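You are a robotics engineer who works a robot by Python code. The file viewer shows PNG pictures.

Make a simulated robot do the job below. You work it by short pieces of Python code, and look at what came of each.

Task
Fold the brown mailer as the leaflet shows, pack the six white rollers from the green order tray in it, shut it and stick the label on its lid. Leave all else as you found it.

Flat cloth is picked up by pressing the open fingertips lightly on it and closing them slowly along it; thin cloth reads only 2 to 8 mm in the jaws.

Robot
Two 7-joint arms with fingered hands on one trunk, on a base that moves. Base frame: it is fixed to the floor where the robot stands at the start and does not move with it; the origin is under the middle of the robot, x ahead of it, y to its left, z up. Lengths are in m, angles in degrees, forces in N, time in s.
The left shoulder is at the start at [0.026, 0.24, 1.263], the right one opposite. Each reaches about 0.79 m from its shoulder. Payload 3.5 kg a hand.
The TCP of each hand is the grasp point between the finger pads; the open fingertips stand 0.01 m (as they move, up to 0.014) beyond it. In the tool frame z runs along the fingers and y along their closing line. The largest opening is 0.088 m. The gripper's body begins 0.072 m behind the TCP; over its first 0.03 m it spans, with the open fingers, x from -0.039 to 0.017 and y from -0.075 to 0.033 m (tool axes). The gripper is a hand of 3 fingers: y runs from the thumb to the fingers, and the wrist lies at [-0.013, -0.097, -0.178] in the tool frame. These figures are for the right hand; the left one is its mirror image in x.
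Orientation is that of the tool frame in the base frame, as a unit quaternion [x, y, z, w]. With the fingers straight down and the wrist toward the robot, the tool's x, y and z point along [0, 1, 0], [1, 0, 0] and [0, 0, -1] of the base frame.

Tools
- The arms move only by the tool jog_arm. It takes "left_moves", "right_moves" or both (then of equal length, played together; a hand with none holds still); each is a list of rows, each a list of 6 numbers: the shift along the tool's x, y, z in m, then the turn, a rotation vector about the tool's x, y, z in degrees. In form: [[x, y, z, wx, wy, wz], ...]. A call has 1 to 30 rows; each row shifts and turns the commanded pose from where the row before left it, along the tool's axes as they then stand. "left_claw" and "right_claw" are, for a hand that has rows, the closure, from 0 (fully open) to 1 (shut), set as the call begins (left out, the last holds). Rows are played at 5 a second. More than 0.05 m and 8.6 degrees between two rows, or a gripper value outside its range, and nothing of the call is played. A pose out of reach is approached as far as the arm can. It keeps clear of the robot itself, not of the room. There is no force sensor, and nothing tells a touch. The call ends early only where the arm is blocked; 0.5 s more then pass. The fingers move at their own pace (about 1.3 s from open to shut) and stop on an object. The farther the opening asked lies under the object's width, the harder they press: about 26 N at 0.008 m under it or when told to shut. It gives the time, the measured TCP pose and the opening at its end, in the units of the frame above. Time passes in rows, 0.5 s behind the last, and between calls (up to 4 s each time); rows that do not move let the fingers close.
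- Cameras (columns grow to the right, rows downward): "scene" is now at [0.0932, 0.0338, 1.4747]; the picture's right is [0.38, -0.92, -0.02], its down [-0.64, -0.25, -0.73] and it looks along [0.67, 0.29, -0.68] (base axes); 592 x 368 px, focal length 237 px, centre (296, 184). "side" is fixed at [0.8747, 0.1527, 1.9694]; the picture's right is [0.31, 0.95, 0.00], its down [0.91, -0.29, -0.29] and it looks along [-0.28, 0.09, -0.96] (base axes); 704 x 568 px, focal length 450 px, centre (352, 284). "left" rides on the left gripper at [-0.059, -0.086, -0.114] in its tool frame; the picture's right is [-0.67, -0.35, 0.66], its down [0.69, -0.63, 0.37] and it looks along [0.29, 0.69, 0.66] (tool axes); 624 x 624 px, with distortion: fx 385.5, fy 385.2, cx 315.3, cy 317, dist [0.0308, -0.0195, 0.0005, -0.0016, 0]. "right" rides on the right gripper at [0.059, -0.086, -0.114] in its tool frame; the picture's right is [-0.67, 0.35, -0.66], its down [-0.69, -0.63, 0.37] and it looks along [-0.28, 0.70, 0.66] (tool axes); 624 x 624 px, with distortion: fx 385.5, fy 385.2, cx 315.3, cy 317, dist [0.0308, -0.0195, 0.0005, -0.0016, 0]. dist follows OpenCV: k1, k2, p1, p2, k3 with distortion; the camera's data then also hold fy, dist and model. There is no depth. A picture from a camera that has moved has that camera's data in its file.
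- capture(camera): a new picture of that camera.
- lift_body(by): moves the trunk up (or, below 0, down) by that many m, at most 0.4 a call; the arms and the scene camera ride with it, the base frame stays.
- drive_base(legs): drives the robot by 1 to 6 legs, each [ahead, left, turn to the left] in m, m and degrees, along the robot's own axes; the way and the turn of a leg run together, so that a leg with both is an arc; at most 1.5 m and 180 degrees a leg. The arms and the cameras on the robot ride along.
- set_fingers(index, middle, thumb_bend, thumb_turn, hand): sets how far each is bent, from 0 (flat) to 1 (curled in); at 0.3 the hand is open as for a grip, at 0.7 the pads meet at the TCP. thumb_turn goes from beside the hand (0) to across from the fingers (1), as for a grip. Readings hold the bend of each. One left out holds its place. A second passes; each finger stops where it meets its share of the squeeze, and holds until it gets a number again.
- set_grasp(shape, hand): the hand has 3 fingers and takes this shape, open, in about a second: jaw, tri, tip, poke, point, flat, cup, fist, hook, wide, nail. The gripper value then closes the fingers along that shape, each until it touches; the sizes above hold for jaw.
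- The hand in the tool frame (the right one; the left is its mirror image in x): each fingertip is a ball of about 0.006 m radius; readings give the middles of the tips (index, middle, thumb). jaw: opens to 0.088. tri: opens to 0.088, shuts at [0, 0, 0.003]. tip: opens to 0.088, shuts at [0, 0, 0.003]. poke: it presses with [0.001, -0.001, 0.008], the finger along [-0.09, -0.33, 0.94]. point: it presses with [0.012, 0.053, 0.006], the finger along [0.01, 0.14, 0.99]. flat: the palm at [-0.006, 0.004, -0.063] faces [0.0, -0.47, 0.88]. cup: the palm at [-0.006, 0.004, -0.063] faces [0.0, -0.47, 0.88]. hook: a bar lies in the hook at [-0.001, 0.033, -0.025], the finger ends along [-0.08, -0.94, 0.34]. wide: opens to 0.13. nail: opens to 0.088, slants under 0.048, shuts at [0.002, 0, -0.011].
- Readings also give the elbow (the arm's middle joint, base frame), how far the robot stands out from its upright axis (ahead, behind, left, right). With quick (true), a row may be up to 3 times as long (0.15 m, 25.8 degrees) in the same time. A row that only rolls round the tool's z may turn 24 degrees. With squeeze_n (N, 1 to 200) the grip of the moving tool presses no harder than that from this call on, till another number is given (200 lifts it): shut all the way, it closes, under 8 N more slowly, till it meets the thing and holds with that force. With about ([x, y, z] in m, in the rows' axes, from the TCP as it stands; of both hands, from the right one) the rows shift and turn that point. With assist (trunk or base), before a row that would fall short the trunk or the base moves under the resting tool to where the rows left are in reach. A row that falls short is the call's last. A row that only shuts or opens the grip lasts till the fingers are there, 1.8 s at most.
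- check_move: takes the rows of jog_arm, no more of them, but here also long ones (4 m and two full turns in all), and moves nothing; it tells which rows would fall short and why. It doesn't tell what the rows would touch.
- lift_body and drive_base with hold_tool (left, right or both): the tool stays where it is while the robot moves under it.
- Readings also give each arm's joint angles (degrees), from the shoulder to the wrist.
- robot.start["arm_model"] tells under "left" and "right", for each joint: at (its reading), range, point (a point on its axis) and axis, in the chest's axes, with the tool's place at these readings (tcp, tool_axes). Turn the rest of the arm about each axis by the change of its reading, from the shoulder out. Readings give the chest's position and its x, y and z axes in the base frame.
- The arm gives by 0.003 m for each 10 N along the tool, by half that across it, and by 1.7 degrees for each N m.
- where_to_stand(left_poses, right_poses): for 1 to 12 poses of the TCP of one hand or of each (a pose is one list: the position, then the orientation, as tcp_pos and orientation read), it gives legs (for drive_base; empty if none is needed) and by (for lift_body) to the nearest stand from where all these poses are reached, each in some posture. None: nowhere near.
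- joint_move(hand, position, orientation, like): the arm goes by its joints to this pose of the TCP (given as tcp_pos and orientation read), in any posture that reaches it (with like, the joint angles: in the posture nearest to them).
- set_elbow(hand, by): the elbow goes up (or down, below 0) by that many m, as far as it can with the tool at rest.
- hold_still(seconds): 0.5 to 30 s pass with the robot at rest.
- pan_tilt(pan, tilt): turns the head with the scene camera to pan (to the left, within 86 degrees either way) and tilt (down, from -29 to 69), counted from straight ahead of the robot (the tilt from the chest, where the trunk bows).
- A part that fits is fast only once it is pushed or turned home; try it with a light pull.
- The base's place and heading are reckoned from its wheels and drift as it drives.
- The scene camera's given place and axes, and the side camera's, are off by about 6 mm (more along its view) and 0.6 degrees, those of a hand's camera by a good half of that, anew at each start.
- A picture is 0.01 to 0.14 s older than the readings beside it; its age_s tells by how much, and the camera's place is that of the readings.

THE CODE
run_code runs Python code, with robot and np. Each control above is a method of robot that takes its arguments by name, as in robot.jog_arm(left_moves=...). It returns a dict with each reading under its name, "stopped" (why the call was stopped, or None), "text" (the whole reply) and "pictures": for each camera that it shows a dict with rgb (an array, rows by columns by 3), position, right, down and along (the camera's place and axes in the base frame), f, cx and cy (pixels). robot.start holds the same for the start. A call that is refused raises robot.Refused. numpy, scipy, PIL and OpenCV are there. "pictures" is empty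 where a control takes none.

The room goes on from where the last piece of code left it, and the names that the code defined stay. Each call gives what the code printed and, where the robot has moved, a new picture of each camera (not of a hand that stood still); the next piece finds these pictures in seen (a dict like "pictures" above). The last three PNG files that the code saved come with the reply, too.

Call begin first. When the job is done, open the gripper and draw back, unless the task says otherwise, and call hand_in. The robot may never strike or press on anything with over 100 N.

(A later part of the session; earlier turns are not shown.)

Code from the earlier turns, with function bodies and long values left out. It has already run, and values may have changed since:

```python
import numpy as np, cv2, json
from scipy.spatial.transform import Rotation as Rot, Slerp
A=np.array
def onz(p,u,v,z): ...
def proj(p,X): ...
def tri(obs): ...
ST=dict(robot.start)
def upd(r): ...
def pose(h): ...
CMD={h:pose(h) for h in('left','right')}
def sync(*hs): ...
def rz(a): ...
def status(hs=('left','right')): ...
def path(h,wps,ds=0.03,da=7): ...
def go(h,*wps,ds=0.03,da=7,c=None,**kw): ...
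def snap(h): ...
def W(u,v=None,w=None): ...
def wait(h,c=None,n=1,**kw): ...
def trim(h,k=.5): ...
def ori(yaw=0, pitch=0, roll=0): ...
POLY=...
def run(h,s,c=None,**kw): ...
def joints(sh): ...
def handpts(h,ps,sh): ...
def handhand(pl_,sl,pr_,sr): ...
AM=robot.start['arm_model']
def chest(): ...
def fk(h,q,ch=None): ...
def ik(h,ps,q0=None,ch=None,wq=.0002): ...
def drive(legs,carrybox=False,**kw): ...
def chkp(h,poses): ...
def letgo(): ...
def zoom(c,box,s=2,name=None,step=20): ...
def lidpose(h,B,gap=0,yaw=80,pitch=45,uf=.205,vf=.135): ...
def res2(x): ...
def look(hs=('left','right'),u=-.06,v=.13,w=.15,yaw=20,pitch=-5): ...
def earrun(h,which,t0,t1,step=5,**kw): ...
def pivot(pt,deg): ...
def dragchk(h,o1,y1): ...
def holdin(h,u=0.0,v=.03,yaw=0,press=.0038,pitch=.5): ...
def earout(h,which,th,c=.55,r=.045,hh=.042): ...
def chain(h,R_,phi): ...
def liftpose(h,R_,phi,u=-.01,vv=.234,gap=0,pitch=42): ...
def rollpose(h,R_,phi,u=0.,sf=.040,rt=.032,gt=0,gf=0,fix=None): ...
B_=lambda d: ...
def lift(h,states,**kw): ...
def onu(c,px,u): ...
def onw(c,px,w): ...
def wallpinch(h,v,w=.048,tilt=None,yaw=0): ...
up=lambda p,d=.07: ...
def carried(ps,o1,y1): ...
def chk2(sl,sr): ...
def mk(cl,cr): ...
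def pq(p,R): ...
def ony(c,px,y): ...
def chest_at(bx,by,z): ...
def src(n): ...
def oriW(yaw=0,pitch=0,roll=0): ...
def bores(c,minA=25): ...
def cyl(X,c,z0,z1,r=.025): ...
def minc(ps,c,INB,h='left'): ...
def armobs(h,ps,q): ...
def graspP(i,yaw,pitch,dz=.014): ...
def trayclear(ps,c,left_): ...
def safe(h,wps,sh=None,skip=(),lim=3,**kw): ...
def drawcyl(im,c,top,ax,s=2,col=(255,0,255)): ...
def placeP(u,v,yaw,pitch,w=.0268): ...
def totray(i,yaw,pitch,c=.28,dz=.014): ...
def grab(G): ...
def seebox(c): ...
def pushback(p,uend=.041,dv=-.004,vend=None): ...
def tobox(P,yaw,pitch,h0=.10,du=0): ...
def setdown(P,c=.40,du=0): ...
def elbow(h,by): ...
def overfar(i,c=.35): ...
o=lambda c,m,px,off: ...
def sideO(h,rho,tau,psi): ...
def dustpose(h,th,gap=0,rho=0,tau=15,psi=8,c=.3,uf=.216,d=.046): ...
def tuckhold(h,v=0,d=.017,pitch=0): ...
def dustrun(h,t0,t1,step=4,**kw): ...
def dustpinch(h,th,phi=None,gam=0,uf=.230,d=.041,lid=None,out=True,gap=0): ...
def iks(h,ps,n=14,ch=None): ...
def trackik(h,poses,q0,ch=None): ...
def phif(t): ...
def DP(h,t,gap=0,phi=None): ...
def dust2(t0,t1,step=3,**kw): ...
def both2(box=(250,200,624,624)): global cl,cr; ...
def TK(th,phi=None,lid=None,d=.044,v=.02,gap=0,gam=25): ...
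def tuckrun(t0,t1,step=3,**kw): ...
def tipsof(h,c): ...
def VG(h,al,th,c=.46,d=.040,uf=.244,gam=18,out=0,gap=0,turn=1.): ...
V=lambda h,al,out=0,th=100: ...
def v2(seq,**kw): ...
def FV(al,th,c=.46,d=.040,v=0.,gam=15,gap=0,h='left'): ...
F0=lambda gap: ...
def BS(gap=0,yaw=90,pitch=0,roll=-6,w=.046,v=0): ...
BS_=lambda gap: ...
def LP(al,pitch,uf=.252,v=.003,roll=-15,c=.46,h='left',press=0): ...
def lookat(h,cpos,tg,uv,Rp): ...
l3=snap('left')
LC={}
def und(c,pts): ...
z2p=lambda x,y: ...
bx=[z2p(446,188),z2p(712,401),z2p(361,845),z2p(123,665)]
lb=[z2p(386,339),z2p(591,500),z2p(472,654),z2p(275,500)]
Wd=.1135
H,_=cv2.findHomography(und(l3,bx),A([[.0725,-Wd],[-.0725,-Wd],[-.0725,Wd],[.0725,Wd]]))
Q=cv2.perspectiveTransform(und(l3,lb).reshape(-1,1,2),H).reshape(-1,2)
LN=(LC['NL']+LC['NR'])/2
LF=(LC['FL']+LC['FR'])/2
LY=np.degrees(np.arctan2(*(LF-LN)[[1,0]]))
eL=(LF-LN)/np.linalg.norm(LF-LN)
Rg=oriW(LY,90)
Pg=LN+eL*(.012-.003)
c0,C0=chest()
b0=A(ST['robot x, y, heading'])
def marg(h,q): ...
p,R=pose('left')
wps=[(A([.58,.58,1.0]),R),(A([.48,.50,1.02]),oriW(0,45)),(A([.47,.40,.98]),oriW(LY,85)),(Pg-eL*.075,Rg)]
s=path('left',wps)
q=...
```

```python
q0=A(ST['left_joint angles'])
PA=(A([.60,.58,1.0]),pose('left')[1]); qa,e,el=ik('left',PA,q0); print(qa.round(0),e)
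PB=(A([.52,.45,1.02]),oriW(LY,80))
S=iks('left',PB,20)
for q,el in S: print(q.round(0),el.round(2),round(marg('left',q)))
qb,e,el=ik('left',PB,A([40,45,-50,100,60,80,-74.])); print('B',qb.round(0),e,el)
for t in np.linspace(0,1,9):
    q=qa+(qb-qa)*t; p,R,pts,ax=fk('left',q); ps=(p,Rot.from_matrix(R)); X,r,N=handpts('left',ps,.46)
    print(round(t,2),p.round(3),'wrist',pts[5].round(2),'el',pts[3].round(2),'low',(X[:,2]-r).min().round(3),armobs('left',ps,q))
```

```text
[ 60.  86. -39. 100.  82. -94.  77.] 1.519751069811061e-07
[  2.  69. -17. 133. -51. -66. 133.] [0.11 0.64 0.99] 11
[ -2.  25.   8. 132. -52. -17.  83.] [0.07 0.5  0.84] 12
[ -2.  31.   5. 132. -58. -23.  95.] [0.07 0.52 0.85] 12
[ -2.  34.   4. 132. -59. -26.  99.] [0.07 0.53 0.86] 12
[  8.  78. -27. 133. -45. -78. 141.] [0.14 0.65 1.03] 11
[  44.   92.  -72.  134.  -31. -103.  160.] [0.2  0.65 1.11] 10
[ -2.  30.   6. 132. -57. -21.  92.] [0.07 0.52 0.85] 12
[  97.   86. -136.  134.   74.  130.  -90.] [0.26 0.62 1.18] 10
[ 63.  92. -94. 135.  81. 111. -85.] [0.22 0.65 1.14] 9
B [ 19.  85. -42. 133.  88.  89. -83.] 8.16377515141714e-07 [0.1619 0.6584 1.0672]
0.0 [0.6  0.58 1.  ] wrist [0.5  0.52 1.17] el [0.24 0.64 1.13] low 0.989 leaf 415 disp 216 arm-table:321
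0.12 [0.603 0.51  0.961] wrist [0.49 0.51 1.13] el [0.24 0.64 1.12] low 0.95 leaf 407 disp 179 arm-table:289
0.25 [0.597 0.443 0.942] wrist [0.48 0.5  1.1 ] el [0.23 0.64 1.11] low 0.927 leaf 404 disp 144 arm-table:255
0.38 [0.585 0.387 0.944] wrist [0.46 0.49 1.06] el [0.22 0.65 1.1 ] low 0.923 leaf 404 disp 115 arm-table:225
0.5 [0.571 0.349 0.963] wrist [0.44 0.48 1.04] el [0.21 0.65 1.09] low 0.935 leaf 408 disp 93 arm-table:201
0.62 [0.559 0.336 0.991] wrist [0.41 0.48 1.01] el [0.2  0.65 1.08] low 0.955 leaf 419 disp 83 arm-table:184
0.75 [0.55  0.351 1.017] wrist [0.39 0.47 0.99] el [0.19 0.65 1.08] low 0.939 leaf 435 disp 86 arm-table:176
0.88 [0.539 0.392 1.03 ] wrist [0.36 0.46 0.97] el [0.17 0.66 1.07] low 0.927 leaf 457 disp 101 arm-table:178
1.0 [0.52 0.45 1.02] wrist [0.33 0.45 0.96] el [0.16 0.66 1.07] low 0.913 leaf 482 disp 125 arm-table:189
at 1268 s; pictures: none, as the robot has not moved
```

```python
drive([[-.08,0,0]])
p,R=pose('left'); print(p)
safe('left',[(A([.54,.58,1.02]),R)])
PB=(A([.48,.45,1.02]),oriW(LY,80))
qa=A(ST['left_joint angles']); qb,e,el=ik('left',PB,A([45,55,-60,100,65,85,-74.])); print(qa,'B',qb.round(0),e,el)
for t in np.linspace(0,1,9):
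    q=qa+(qb-qa)*t; p,R,pts,ax=fk('left',q); ps=(p,Rot.from_matrix(R)); X,r,N=handpts('left',ps,.46)
    print(round(t,2),p.round(3),'wrist',pts[5].round(2),'el',pts[3].round(2),'low',(X[:,2]-r).min().round(3),armobs('left',ps,q))
```

```text
base [-0.0536  0.1264 -0.3   ] None
[0.5776 0.6097 0.9477]
left p [0.5392 0.5766 1.0199] err mm [-0.8 -3.4 -0.1] rot [ 0. -0.  0.] w 0.0477 J [65.3, 81.6, -39.0, 94.7, 83.4, -98.0, 74.6]
[ 65.3  81.6 -39.   94.7  83.4 -98.   74.6] B [ 36.  85. -56. 127.  92.  90. -81.] 2.0419525243990133e-06 [0.1186 0.6513 1.0748]
0.0 [0.537 0.577 1.021] wrist [0.44 0.51 1.19] el [0.18 0.63 1.13] low 1.01 leaf 478 disp 241 arm-table:348
0.12 [0.547 0.508 0.985] wrist [0.43 0.5  1.15] el [0.18 0.63 1.12] low 0.973 leaf 468 disp 207 arm-table:316
0.25 [0.546 0.442 0.967] wrist [0.42 0.5  1.12] el [0.17 0.63 1.11] low 0.951 leaf 461 disp 176 arm-table:285
0.38 [0.538 0.386 0.967] wrist [0.41 0.49 1.08] el [0.16 0.64 1.1 ] low 0.945 leaf 458 disp 150 arm-table:256
0.5 [0.527 0.348 0.983] wrist [0.39 0.48 1.05] el [0.16 0.64 1.1 ] low 0.955 leaf 458 disp 132 arm-table:233
0.62 [0.517 0.336 1.006] wrist [0.37 0.47 1.02] el [0.15 0.64 1.09] low 0.968 leaf 465 disp 124 arm-table:217
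0.75 [0.508 0.351 1.028] wrist [0.34 0.47 1.  ] el [0.14 0.65 1.08] low 0.949 leaf 478 disp 127 arm-table:209
0.88 [0.498 0.392 1.035] wrist [0.32 0.46 0.97] el [0.13 0.65 1.08] low 0.933 leaf 496 disp 141 arm-table:210
1.0 [0.48 0.45 1.02] wrist [0.29 0.45 0.96] el [0.12 0.65 1.07] low 0.913 leaf 519 disp 163 arm-table:220
at 1271 s; pictures: scene, right, left, side
```

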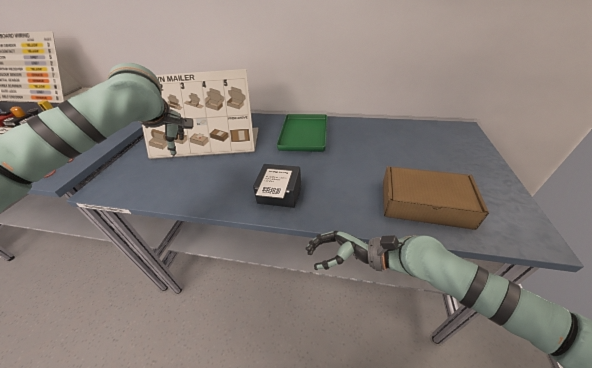

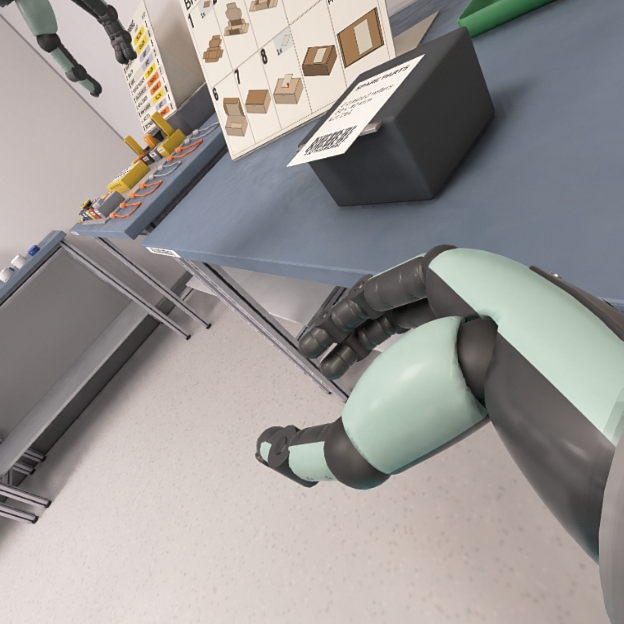

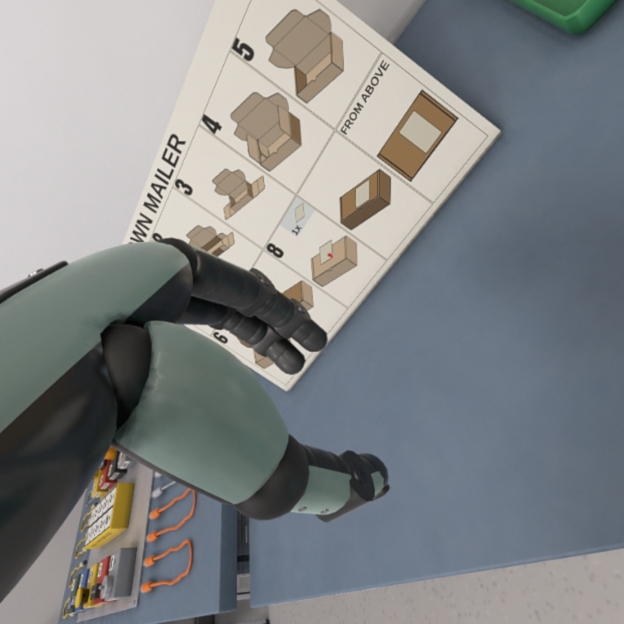

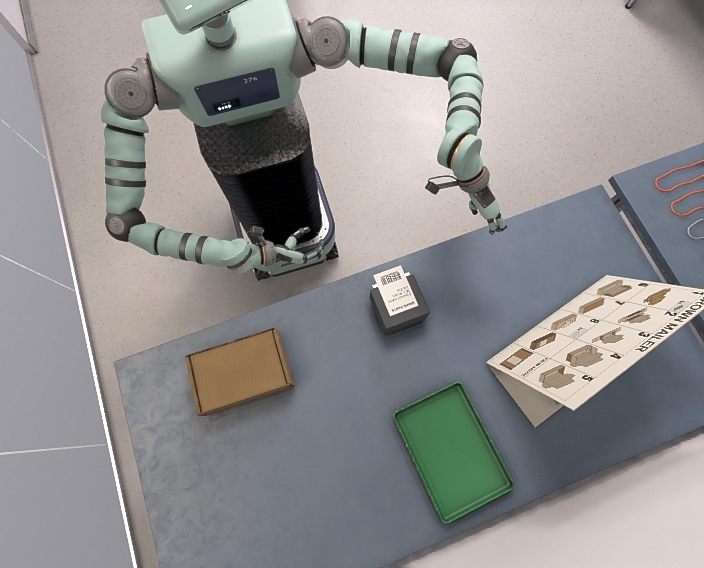

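```python
r=upd(robot.joint_move(hand='left',position=PB[0].tolist(),orientation=PB[1].as_quat().tolist(),like=qb.tolist())); print(r['stopped']); sync(); status(['left']); print(ST['left_elbow'],ST['chest position'])
wps=[(A([.46,.39,.95]),oriW(LY,88)),(Pg-eL*.075,Rg)]
s=path('left',wps); print(chkp('left',s))
q=A(ST['left_joint angles'])
for i,ps in enumerate(s):
    q,e,el=ik('left',ps,q); print(i,ps[0].round(3),q.round(0),round(e,4),el.round(2),armobs('left',ps,q),handhand(ps,.6,pose('right'),.6))
```

```text
Traceback (most recent call last):
  File "code246", line 1, in <module>
    r=upd(robot.joint_move(hand='left',position=PB[0].tolist(),orientation=PB[1].as_quat().tolist(),like=qb.tolist())); print(r['stopped']); sync(); status(['left']); print(ST['left_elbow'],ST['chest position'])
          ~~~~~~~~~~~~~~~~^^^^^^^^^^^^^^^^^^^^^^^^^^^^^^^^^^^^^^^^^^^^^^^^^^^^^^^^^^^^^^^^^^^^^^^^^^^^^^^^^^^^^^^^^^^
Refused: it found no way there; nothing moved
at 1271 s; pictures: scene, side
```

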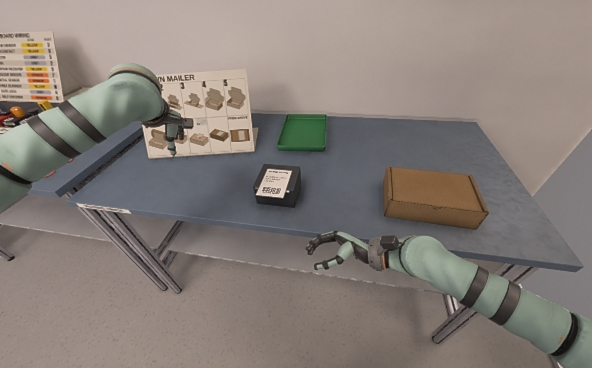

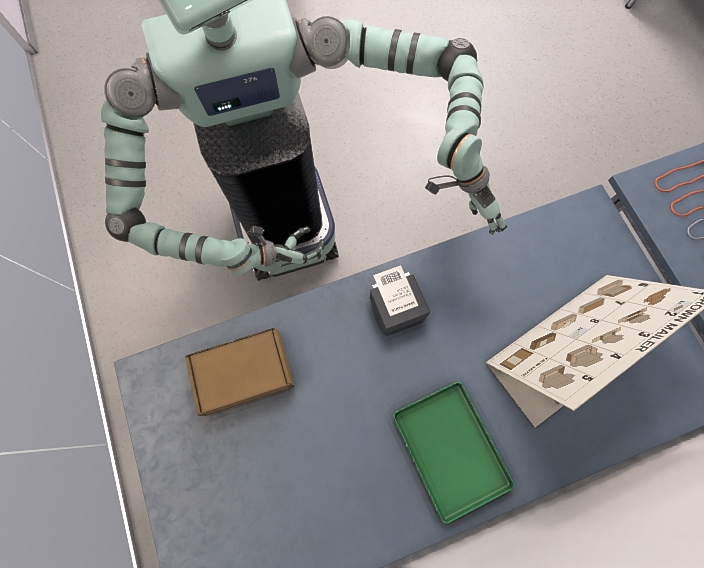

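```python
PB=(A([.45,.40,.96]),oriW(LY,85))
qa=A(ST['left_joint angles']); qb,e,el=ik('left',PB,A([40,55,-60,100,65,85,-74.])); print(qa,'B',qb.round(0),e,el)
for t in np.linspace(0,1,9):
    q=qa+(qb-qa)*t; p,R,pts,ax=fk('left',q); ps=(p,Rot.from_matrix(R)); X,r,N=handpts('left',ps,.46)
    print(round(t,2),p.round(3),'wrist',pts[5].round(2),'el',pts[3].round(2),'low',(X[:,2]-r).min().round(3),armobs('left',ps,q),handhand(ps,.46,pose('right'),.6))
```

```text
[ 65.3  81.6 -39.   94.7  83.4 -98.   74.6] B [ 26.  67. -55. 122.  72.  93. -89.] 8.994582836327977e-08 [0.1131 0.6248 0.9804]
0.0 [0.537 0.577 1.021] wrist [0.44 0.51 1.19] el [0.18 0.63 1.13] low 1.01 leaf 478 disp 241 arm-table:348 cam/index:332
0.12 [0.552 0.503 0.97 ] wrist [0.44 0.5  1.14] el [0.18 0.63 1.11] low 0.958 leaf 458 disp 191 arm-table:301 cam/indextip:279
0.25 [0.552 0.43  0.938] wrist [0.43 0.48 1.09] el [0.18 0.63 1.09] low 0.922 leaf 443 disp 146 arm-table:255 cam/indextip:232
0.38 [0.542 0.366 0.926] wrist [0.41 0.47 1.04] el [0.17 0.63 1.07] low 0.904 leaf 436 disp 109 arm-table:215 thumbtip/index:190
0.5 [0.526 0.32  0.933] wrist [0.39 0.46 1.  ] el [0.17 0.63 1.05] low 0.905 leaf 438 disp 89 arm-table:185 thumbtip/index:148
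0.62 [0.509 0.3   0.952] wrist [0.37 0.44 0.96] el [0.16 0.63 1.03] low 0.901 leaf 452 disp 91 arm-table:168 thumb/index:128
0.75 [0.492 0.309 0.972] wrist [0.33 0.43 0.93] el [0.14 0.63 1.01] low 0.877 leaf 475 disp 112 arm-table:167 cam/indextip:120
0.88 [0.474 0.345 0.979] wrist [0.3  0.42 0.9 ] el [0.13 0.63 1.  ] low 0.859 leaf 504 disp 144 arm-table:182 cam/indextip:115
1.0 [0.45 0.4  0.96] wrist [0.26 0.4  0.88] el [0.11 0.62 0.98] low 0.837 leaf 539 disp 181 arm-table:208 cam/indextip:122
at 1271 s; pictures: none, as the robot has not moved
```

```python
R=pose('left')[1]
safe('left',[(A([.49,.58,1.05]),R)])
PB=(A([.44,.40,.965]),oriW(LY,85))
qa=A(ST['left_joint angles']); qb,e,el=ik('left',PB,A([40,55,-60,100,65,85,-74.])); print(qa,'B',qb.round(0),e,el)
DISP=A([[x,y,.877] for x in np.linspace(.54,.69,8) for y in np.linspace(.29,.41,8)])
m=9
for t in np.linspace(0,1,9):
    q=qa+(qb-qa)*t; p,R,pts,ax=fk('left',q); ps=(p,Rot.from_matrix(R)); X,r,N=handpts('left',ps,.46); d=(np.linalg.norm(X[:,None]-DISP[None],axis=2).min(1)-r).min(); m=min(m,d)
    print(round(t,2),p.round(3),'label',d.round(3),handhand(ps,.46,pose('right'),.6))
if m>.045:
    r=upd(robot.joint_move(hand='left',position=PB[0].tolist(),orientation=PB[1].as_quat().tolist(),like=qb.tolist())); print(r['stopped']); sync(); status(['left']); print(ST['left_elbow'],ST['chest position'])
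```

```text
left p [0.4889 0.5771 1.0496] err mm [-1.1 -2.9 -0.4] rot [ 0.1 -0.1 -0. ] w 0.0477 J [62.6, 92.3, -36.2, 105.7, 91.3, -99.5, 79.0]
[ 62.6  92.3 -36.2 105.7  91.3 -99.5  79. ] B [ 25.  68. -54. 125.  72.  94. -91.] 1.0659473473590344e-07 [0.1079 0.6285 0.9844]
0.0 [0.488 0.578 1.052] label 0.239 cam/indextip:352
0.12 [0.506 0.504 0.995] label 0.141 cam/indextip:298
0.25 [0.51  0.432 0.959] label 0.078 indextip/index:240
0.38 [0.505 0.368 0.944] label 0.071 indextip/index:178
0.5 [0.495 0.321 0.949] label 0.071 thumbtip/index:139
0.62 [0.485 0.3   0.966] label 0.082 thumbtip/index:123
0.75 [0.474 0.309 0.983] label 0.097 thumb/index:131
0.88 [0.461 0.346 0.987] label 0.106 cam/indextip:126
1.0 [0.44  0.4   0.965] label 0.109 cam/indextip:129
Traceback (most recent call last):
  File "code248", line 11, in <module>
    r=upd(robot.joint_move(hand='left',position=PB[0].tolist(),orientation=PB[1].as_quat().tolist(),like=qb.tolist())); print(r['stopped']); sync(); status(['left']); print(ST['left_elbow'],ST['chest position'])
          ~~~~~~~~~~~~~~~~^^^^^^^^^^^^^^^^^^^^^^^^^^^^^^^^^^^^^^^^^^^^^^^^^^^^^^^^^^^^^^^^^^^^^^^^^^^^^^^^^^^^^^^^^^^
Refused: it found no way there; nothing moved
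at 1272 s; pictures: scene, left, side
```

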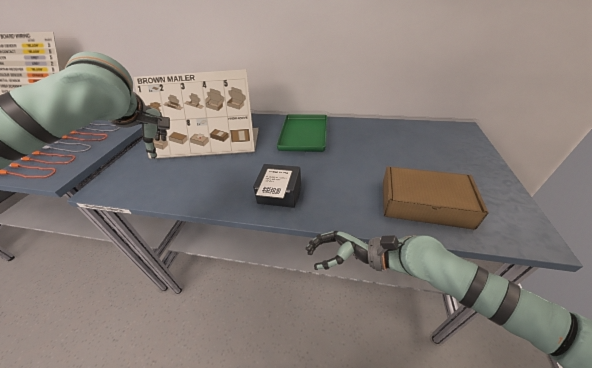

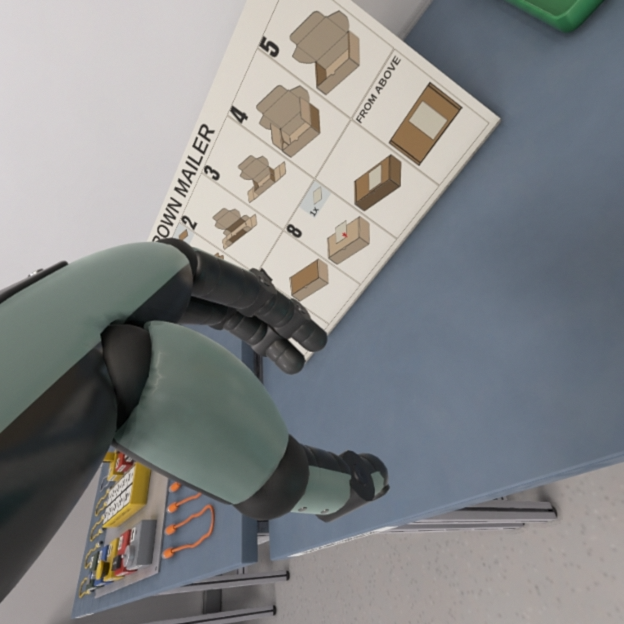

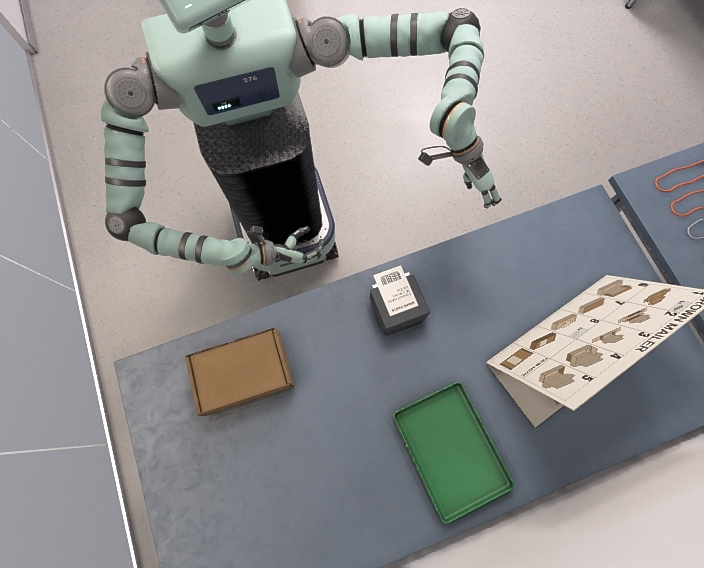

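```python
ws=[]
for t in np.linspace(0,1,9)[1:]:
    q=qa+(qb-qa)*t; p,R,pts,ax=fk('left',q); ws.append((p,Rot.from_matrix(R)))
s=path('left',ws,.04,8); print(len(s)); print(chkp('left',s))
s2=path('left',[PB,(Pg-eL*.075,Rg),(Pg,Rg)],.04,8); print(len(s2)); print(chkp('left',s2))
print(robot.where_to_stand(left_poses=[list(Pg)+list(Rg.as_quat()),list(Pg-eL*.08)+list(Rg.as_quat())])['text'])
```

```text
24
every row is in reach
16
every row is in reach
legs: []
by: 0.0
at 1272 s; pictures: scene, side
```

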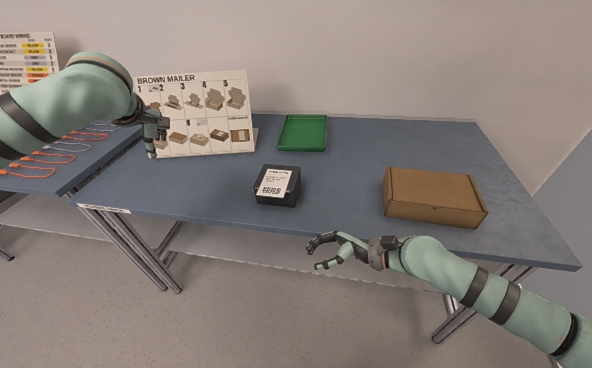

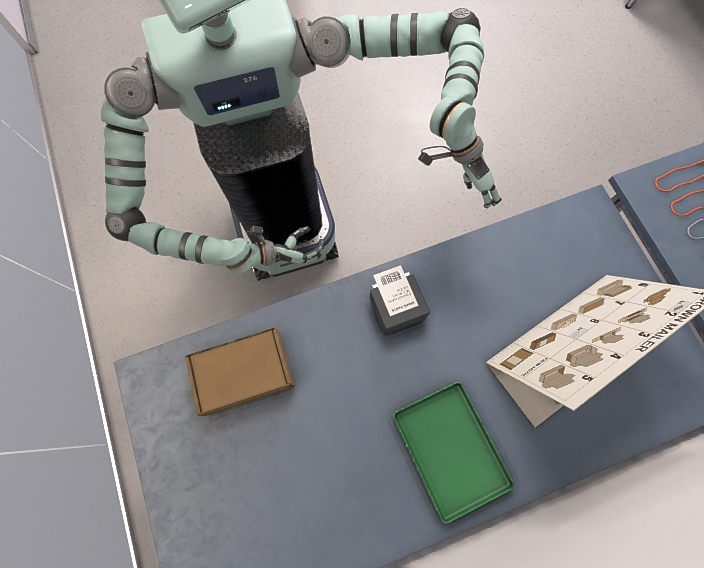

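```python
run('left',s); print(ST['left_elbow'],ST['chest position'])
safe('left',[(Pg-eL*.075,Rg)],c=.7); trim('left'); print(ST['left_elbow'],ST['chest position'])
```

```text
left p [0.4384 0.3969 0.9652] err mm [-1.6 -3.1  0.2] rot [0.3 0.2 0.1] w 0.0483 J [-1.9, 25.5, -8.7, 124.0, 64.6, 32.3, -67.9]
[-0.0153, 0.491, 0.8367] [-0.024, 0.1261, 1.1163]
left p [0.4767 0.3438 0.8737] err mm [ 0.5 -2.7 -2.7] rot [ 0.1  0.2 -0. ] w 0.025 J [8.6, 22.1, -22.8, 97.2, 35.8, 57.4, -56.7]
[0.0372, 0.4667, 0.8272] [-0.0242, 0.1247, 1.1153]
at 1279 s; pictures: scene, left, side
```

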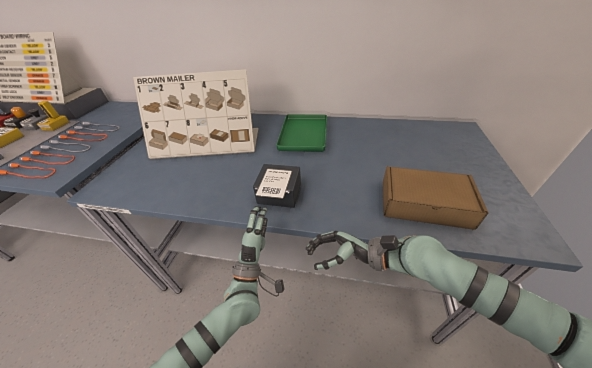

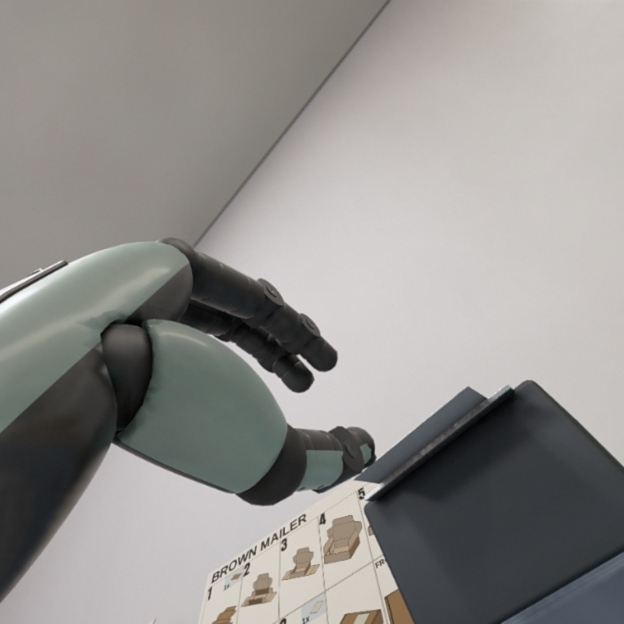

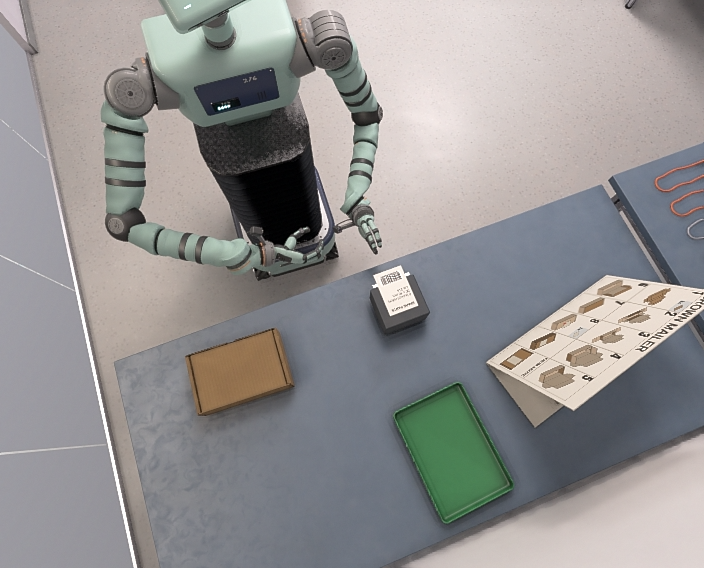

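```python
p,R=pose('right'); tg=(A([.47,.205,.87]),R); print(handhand((Pg,Rg),.7,tg,.6))
safe('right',[tg],sh=.6)
l4=snap('left'); r4=snap('right')
for c,nm in((l4,'l'),(r4,'r')):
    print(nm,{k:proj(c,X)[0].round(1).tolist() for k,X in LC.items()})
zoom(l4,(330,360,540,520),4,'a.png'); zoom(r4,(100,90,400,330),3,'b.png')
```

```text
cam/middletip:85
clear middle-table:50 at 2/3
right p [0.469  0.2039 0.8722] err mm [-1.  -1.1  2.2] rot [-0.  -0.   0.2] w 0.036 J [60.3, 28.0, -52.6, 72.5, 133.5, -47.3, 31.5]
l {'FL': [445.0, 490.8], 'FR': [534.1, 425.4], 'NR': [463.9, 381.3], 'NL': [349.2, 476.1]}
r {'FL': [314.7, 137.9], 'FR': [376.3, 118.8], 'NR': [283.5, 232.7], 'NL': [234.1, 231.8]}
at 1280 s; pictures: scene, right, left, side, a.png, b.png
```

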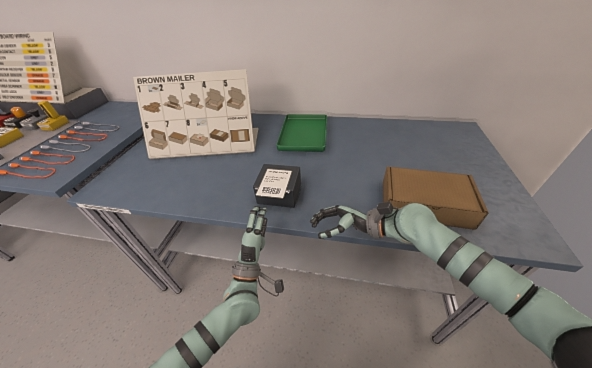

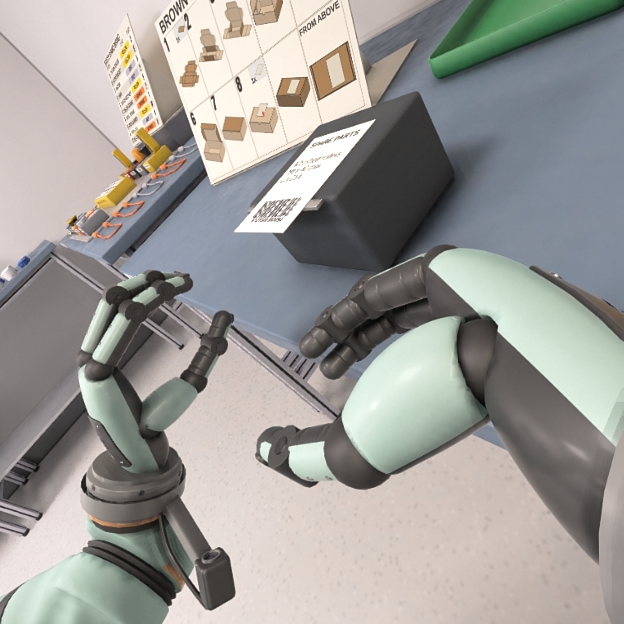

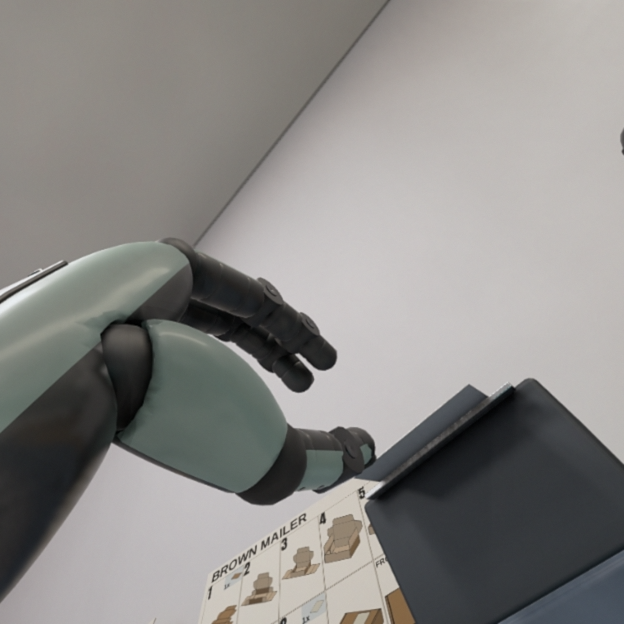

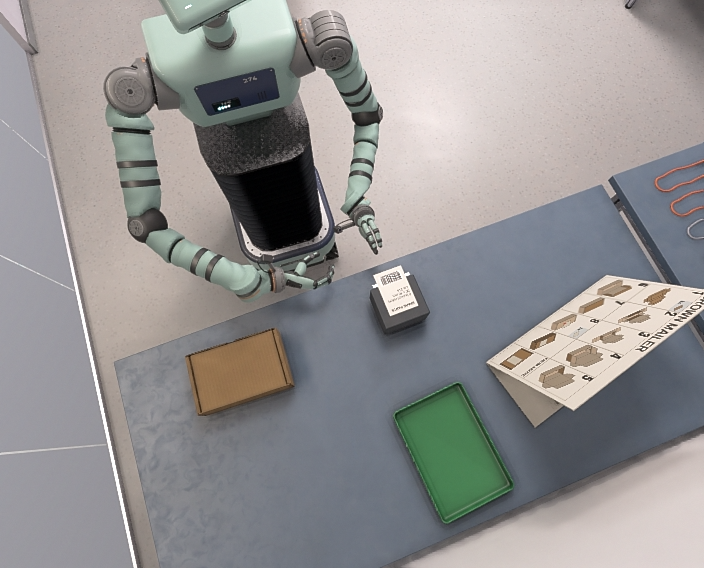

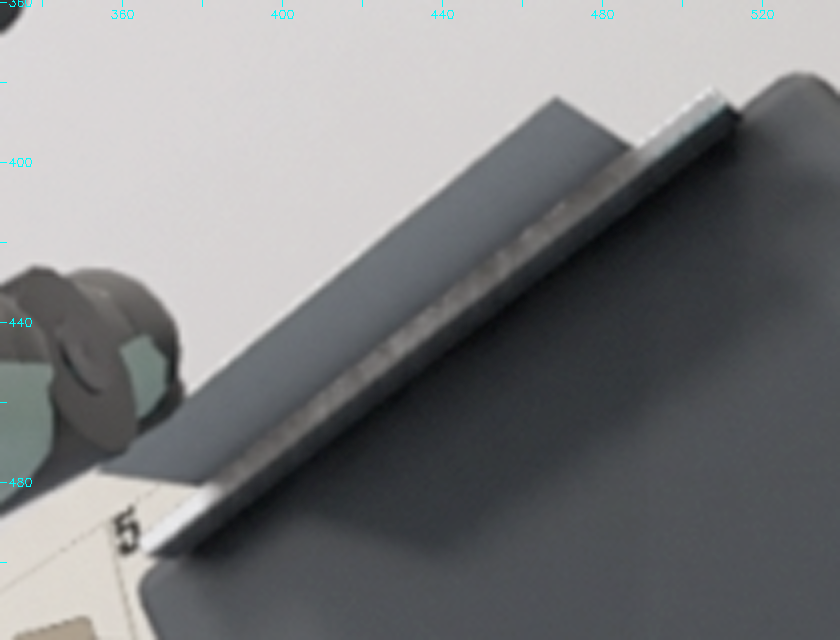

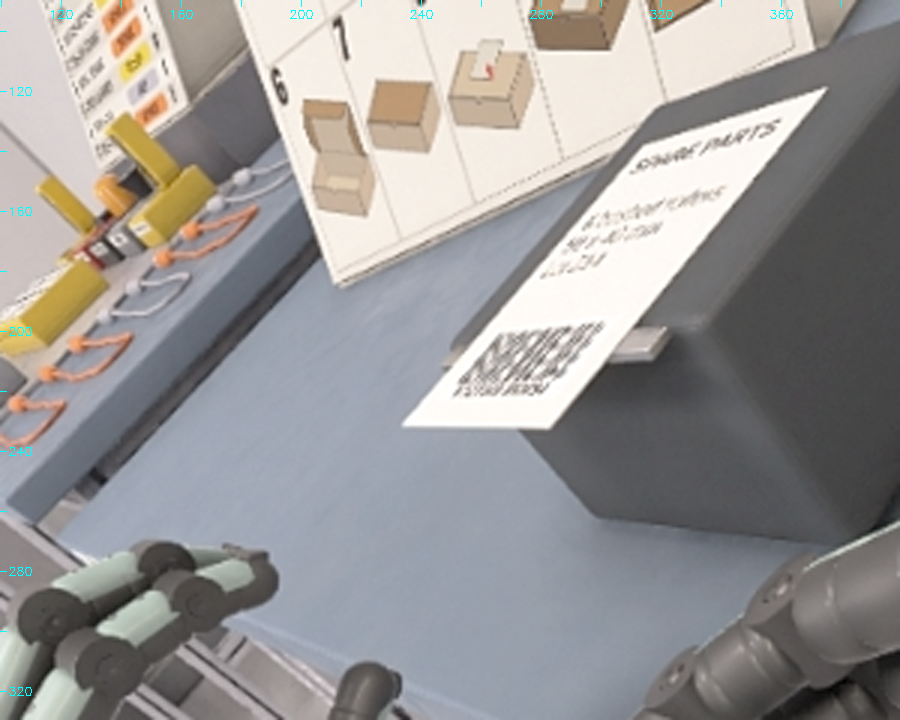

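```python
NR,e1=tri([(l4,468.2,383.3),(r4,283.2,232.3)]); NL,e2=tri([(l4,353,476.5),(r4,233.6,231.6)]); print(NR.round(4),e1,NL.round(4),e2,np.linalg.norm(NR-NL))
print(onz(l4,468.2,383.3,.8765),onz(l4,353,476.5,.8765),onz(r4,375,118.5,.8765))
LN2=(NR+NL)/2; print(LN2,LN)
Pg=LN2+eL*(.012-.003)
safe('left',[(Pg-eL*.03,Rg)],ds=.015); trim('left'); status(['left'])
l5=snap('left'); r5=snap('right')
print(ST['left_fingertips'] if 'left_fingertips' in ST else [k for k in ST if 'left' in k])
zoom(l5,(260,300,520,520),3,'a.png'); zoom(r5,(130,150,350,330),4,'b.png')
```

```text
[0.5448 0.312  0.8759] [0.0011, 0.0011] [0.5403 0.3872 0.8762] [0.0011, 0.0011] 0.07530536132231956
[0.5485 0.3121 0.8765] [0.5434 0.3883 0.8765] [0.6589 0.3206 0.8765]
[0.5425 0.3496 0.876 ] [0.5421 0.3501 0.8765]
left p [0.5203 0.3485 0.8763] err mm [-1.3  0.1  0.3] rot [-0.   0.2  0. ] w 0.0252 J [15.9, 21.7, -21.6, 89.3, 36.9, 56.6, -54.0]
left p [0.5203 0.3485 0.8763] err mm [-0.6  0.   0.1] rot [-0.   0.1  0. ] w 0.0252 J [15.9, 21.7, -21.6, 89.3, 36.9, 56.6, -54.0]
[[-0.0057, 0.019, 0.0048], [0.0089, 0.0186, 0.0034], [0.0004, -0.0205, 0.0033]]
at 1282 s; pictures: scene, left, side, a.png, b.png
```

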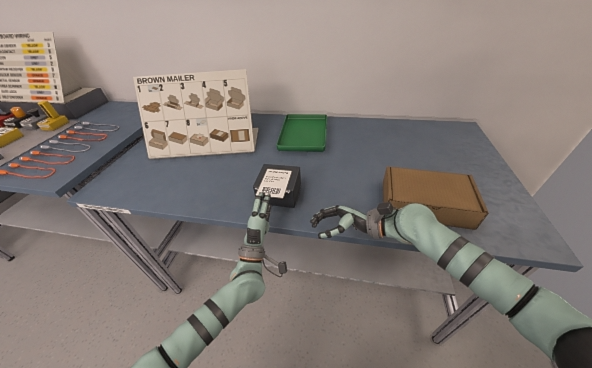

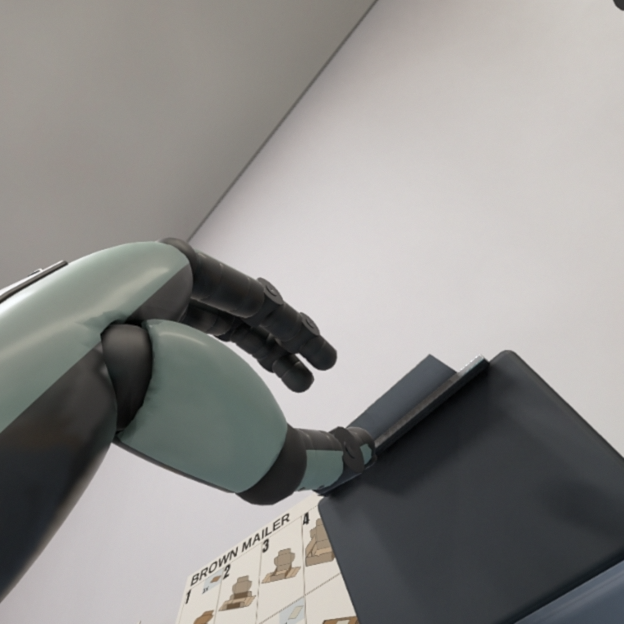

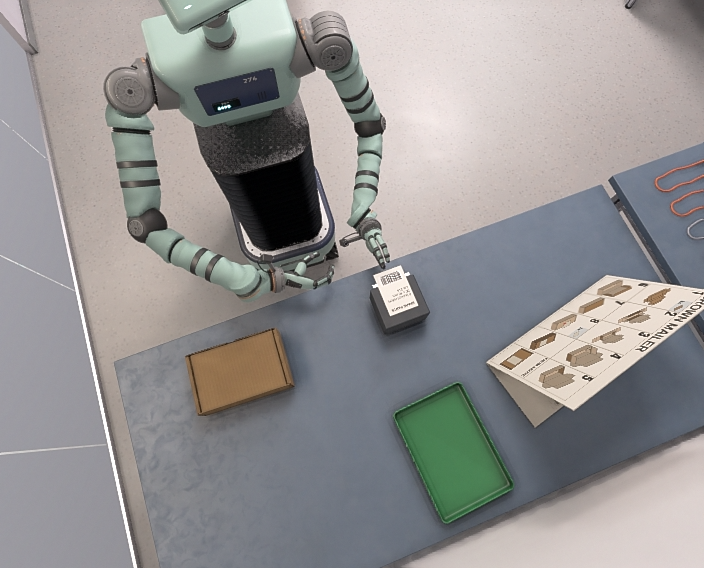

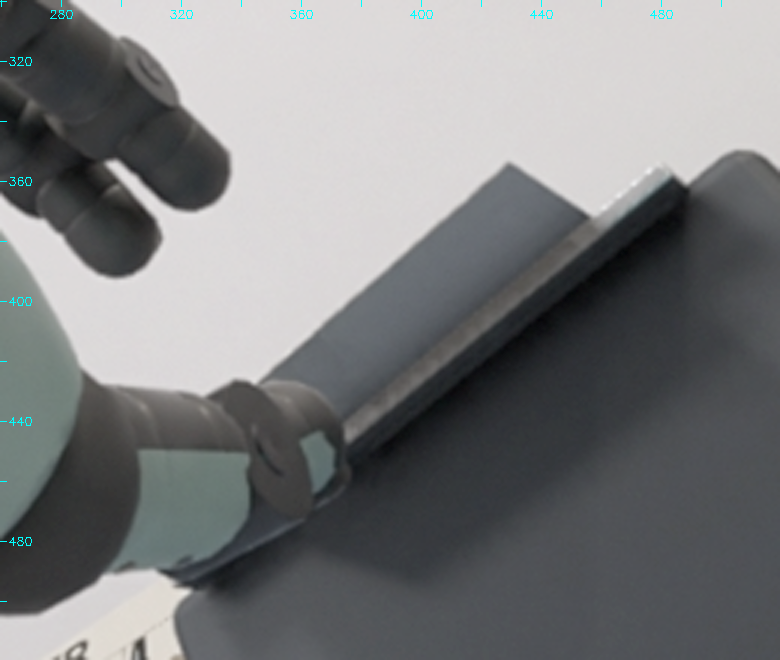

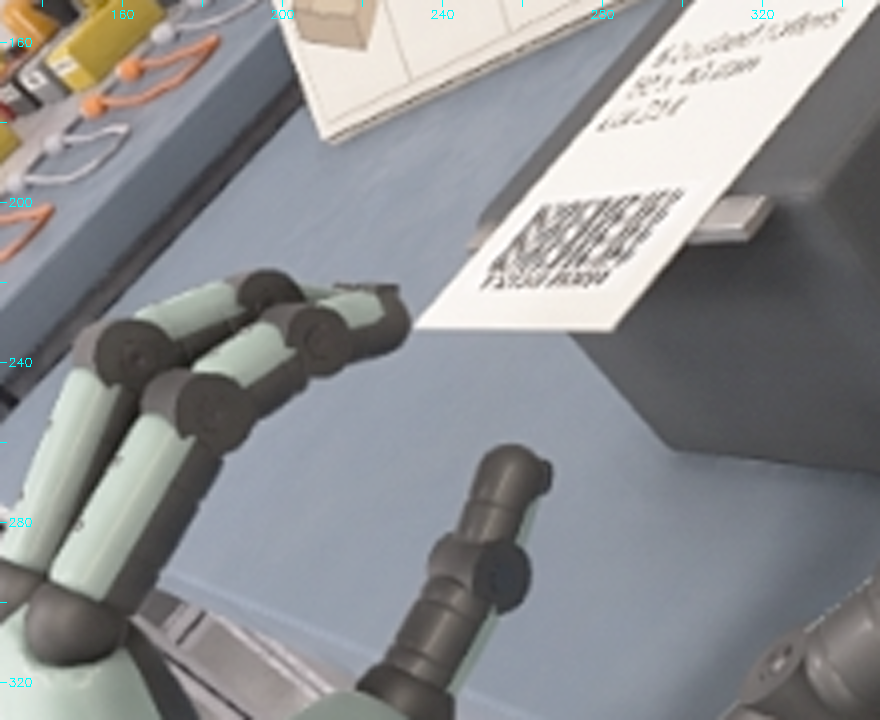

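```python
p,R=CMD['left']
go('left',(p+eL*.031,R),ds=.008); 
l6=snap('left'); r6=snap('right')
p,R=pose('left'); T=p+R.apply(A(ST['left_fingertips'])); print(T.round(4), ((T-LN2)@eL).round(4))
print(proj(r6,T).round(1))
zoom(l6,(260,280,500,520),3,'a.png'); zoom(r6,(150,130,370,310),4,'b.png')
```

```text
left p [0.5524 0.3495 0.8768] err mm [ 0.5 -0.7  0.6] rot [-0.   0.1  0. ] w 0.0252 J [21.1, 21.3, -21.4, 82.8, 36.8, 57.1, -52.0]
[[0.5576 0.3441 0.8958]
 [0.5554 0.3586 0.8954]
 [0.5556 0.3501 0.8563]] [0.0147 0.0133 0.013 ]
[[255.5 196.6]
 [245.3 199.7]
 [284.2 238.6]]
at 1283 s; pictures: scene, left, side, a.png, b.png
```

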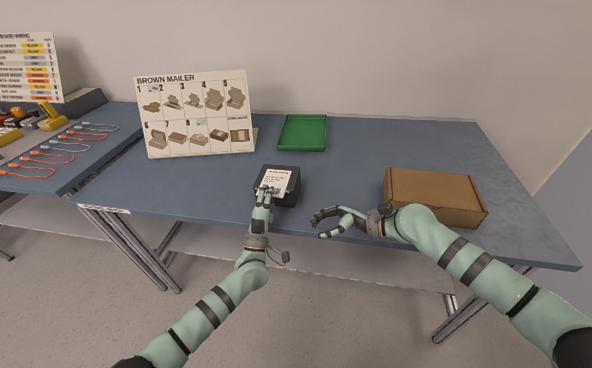

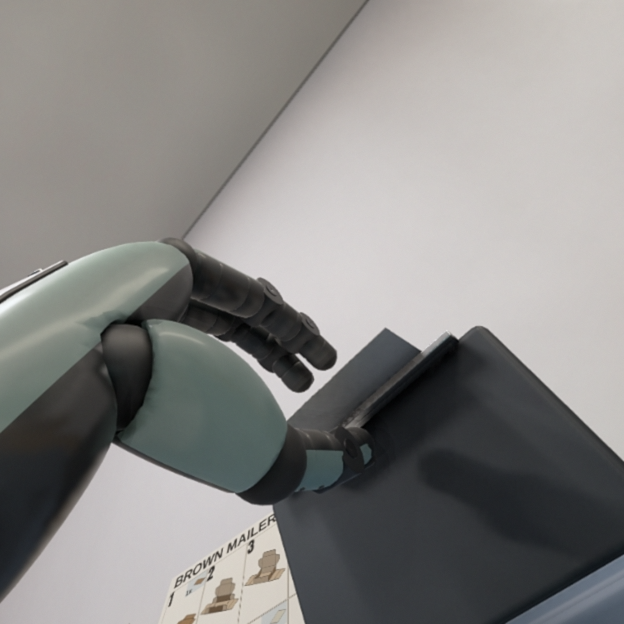

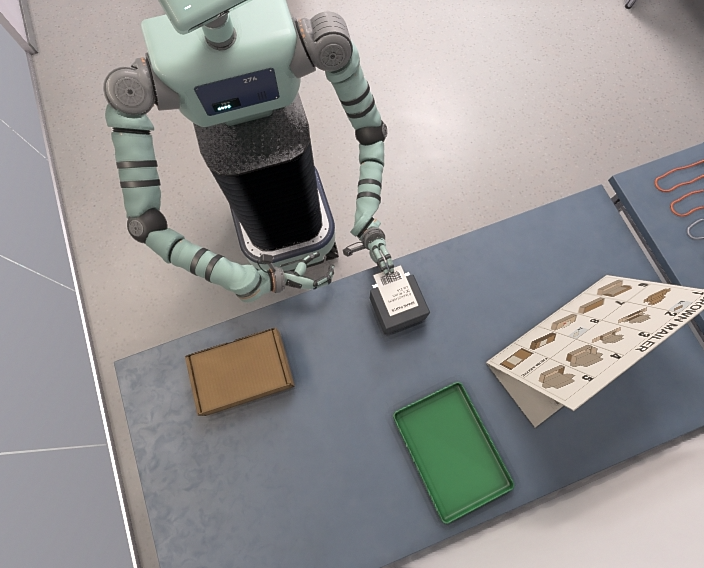

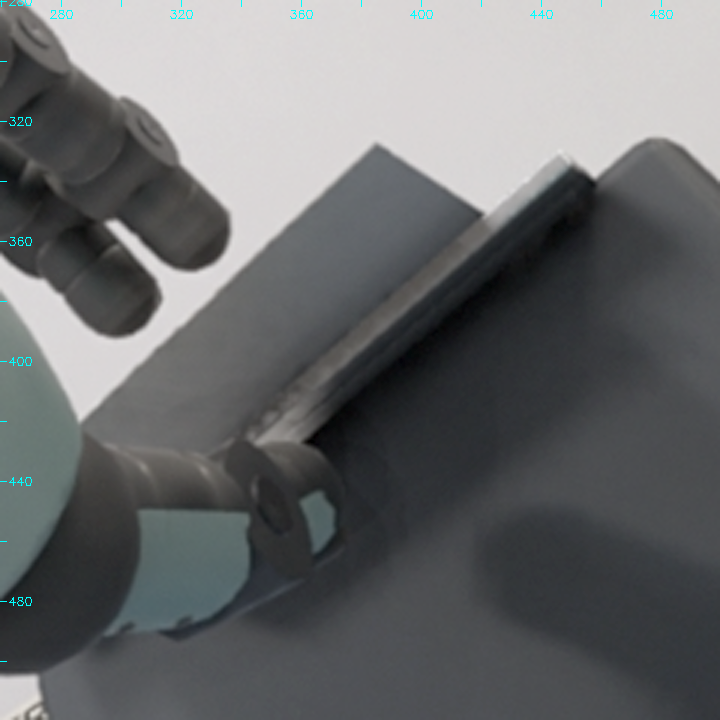

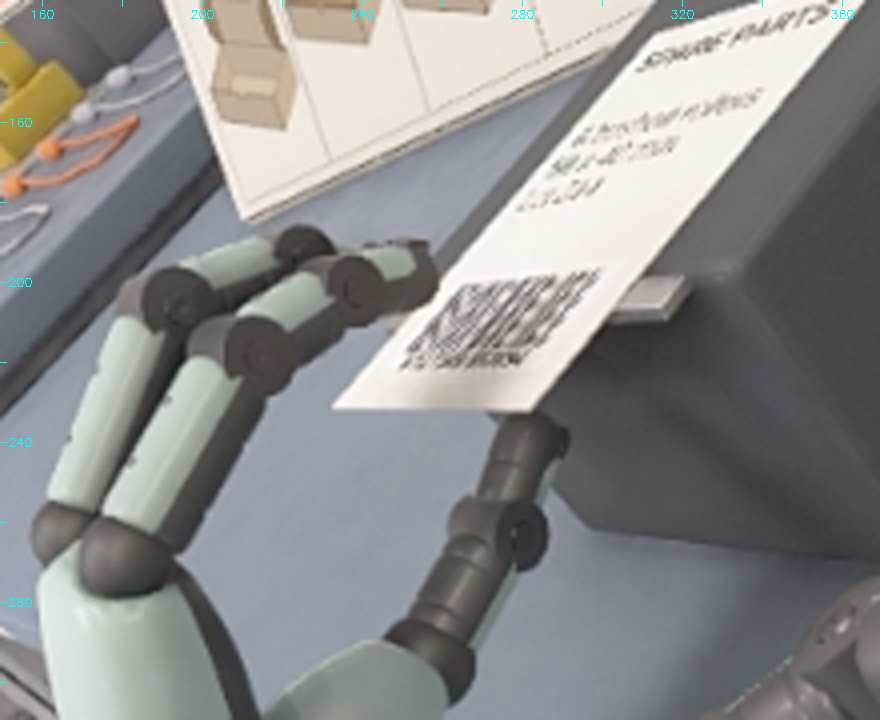

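```python
wait('left',c=.88,n=3)
print(ST['left_fingertips'])
r7=snap('right'); zoom(r7,(170,140,370,300),4,'a.png')
wait('left',c=1,n=6,squeeze_n=12); status(['left']); print(ST['left_fingertips'])
l8=snap('left'); r8=snap('right'); zoom(r8,(170,100,400,300),4,'b.png'); zoom(l8,(240,280,500,520),3,'c.png')
```

```text
[[-0.0052, 0.0122, 0.004], [0.0097, 0.0109, 0.002], [0.0006, -0.0125, 0.0036]]
left p [0.5525 0.3506 0.8776] err mm [0.6 0.4 1.4] rot [ 0.1 -0.5  0. ] w 0.0 J [21.3, 21.3, -21.5, 82.3, 36.2, 57.8, -51.8]
[[-0.0072, 0.0023, 0.0026], [0.0087, 0.0037, 0.0031], [-0.001, -0.0053, 0.0033]]
at 1287 s; pictures: scene, left, side, a.png, b.png, c.png
```

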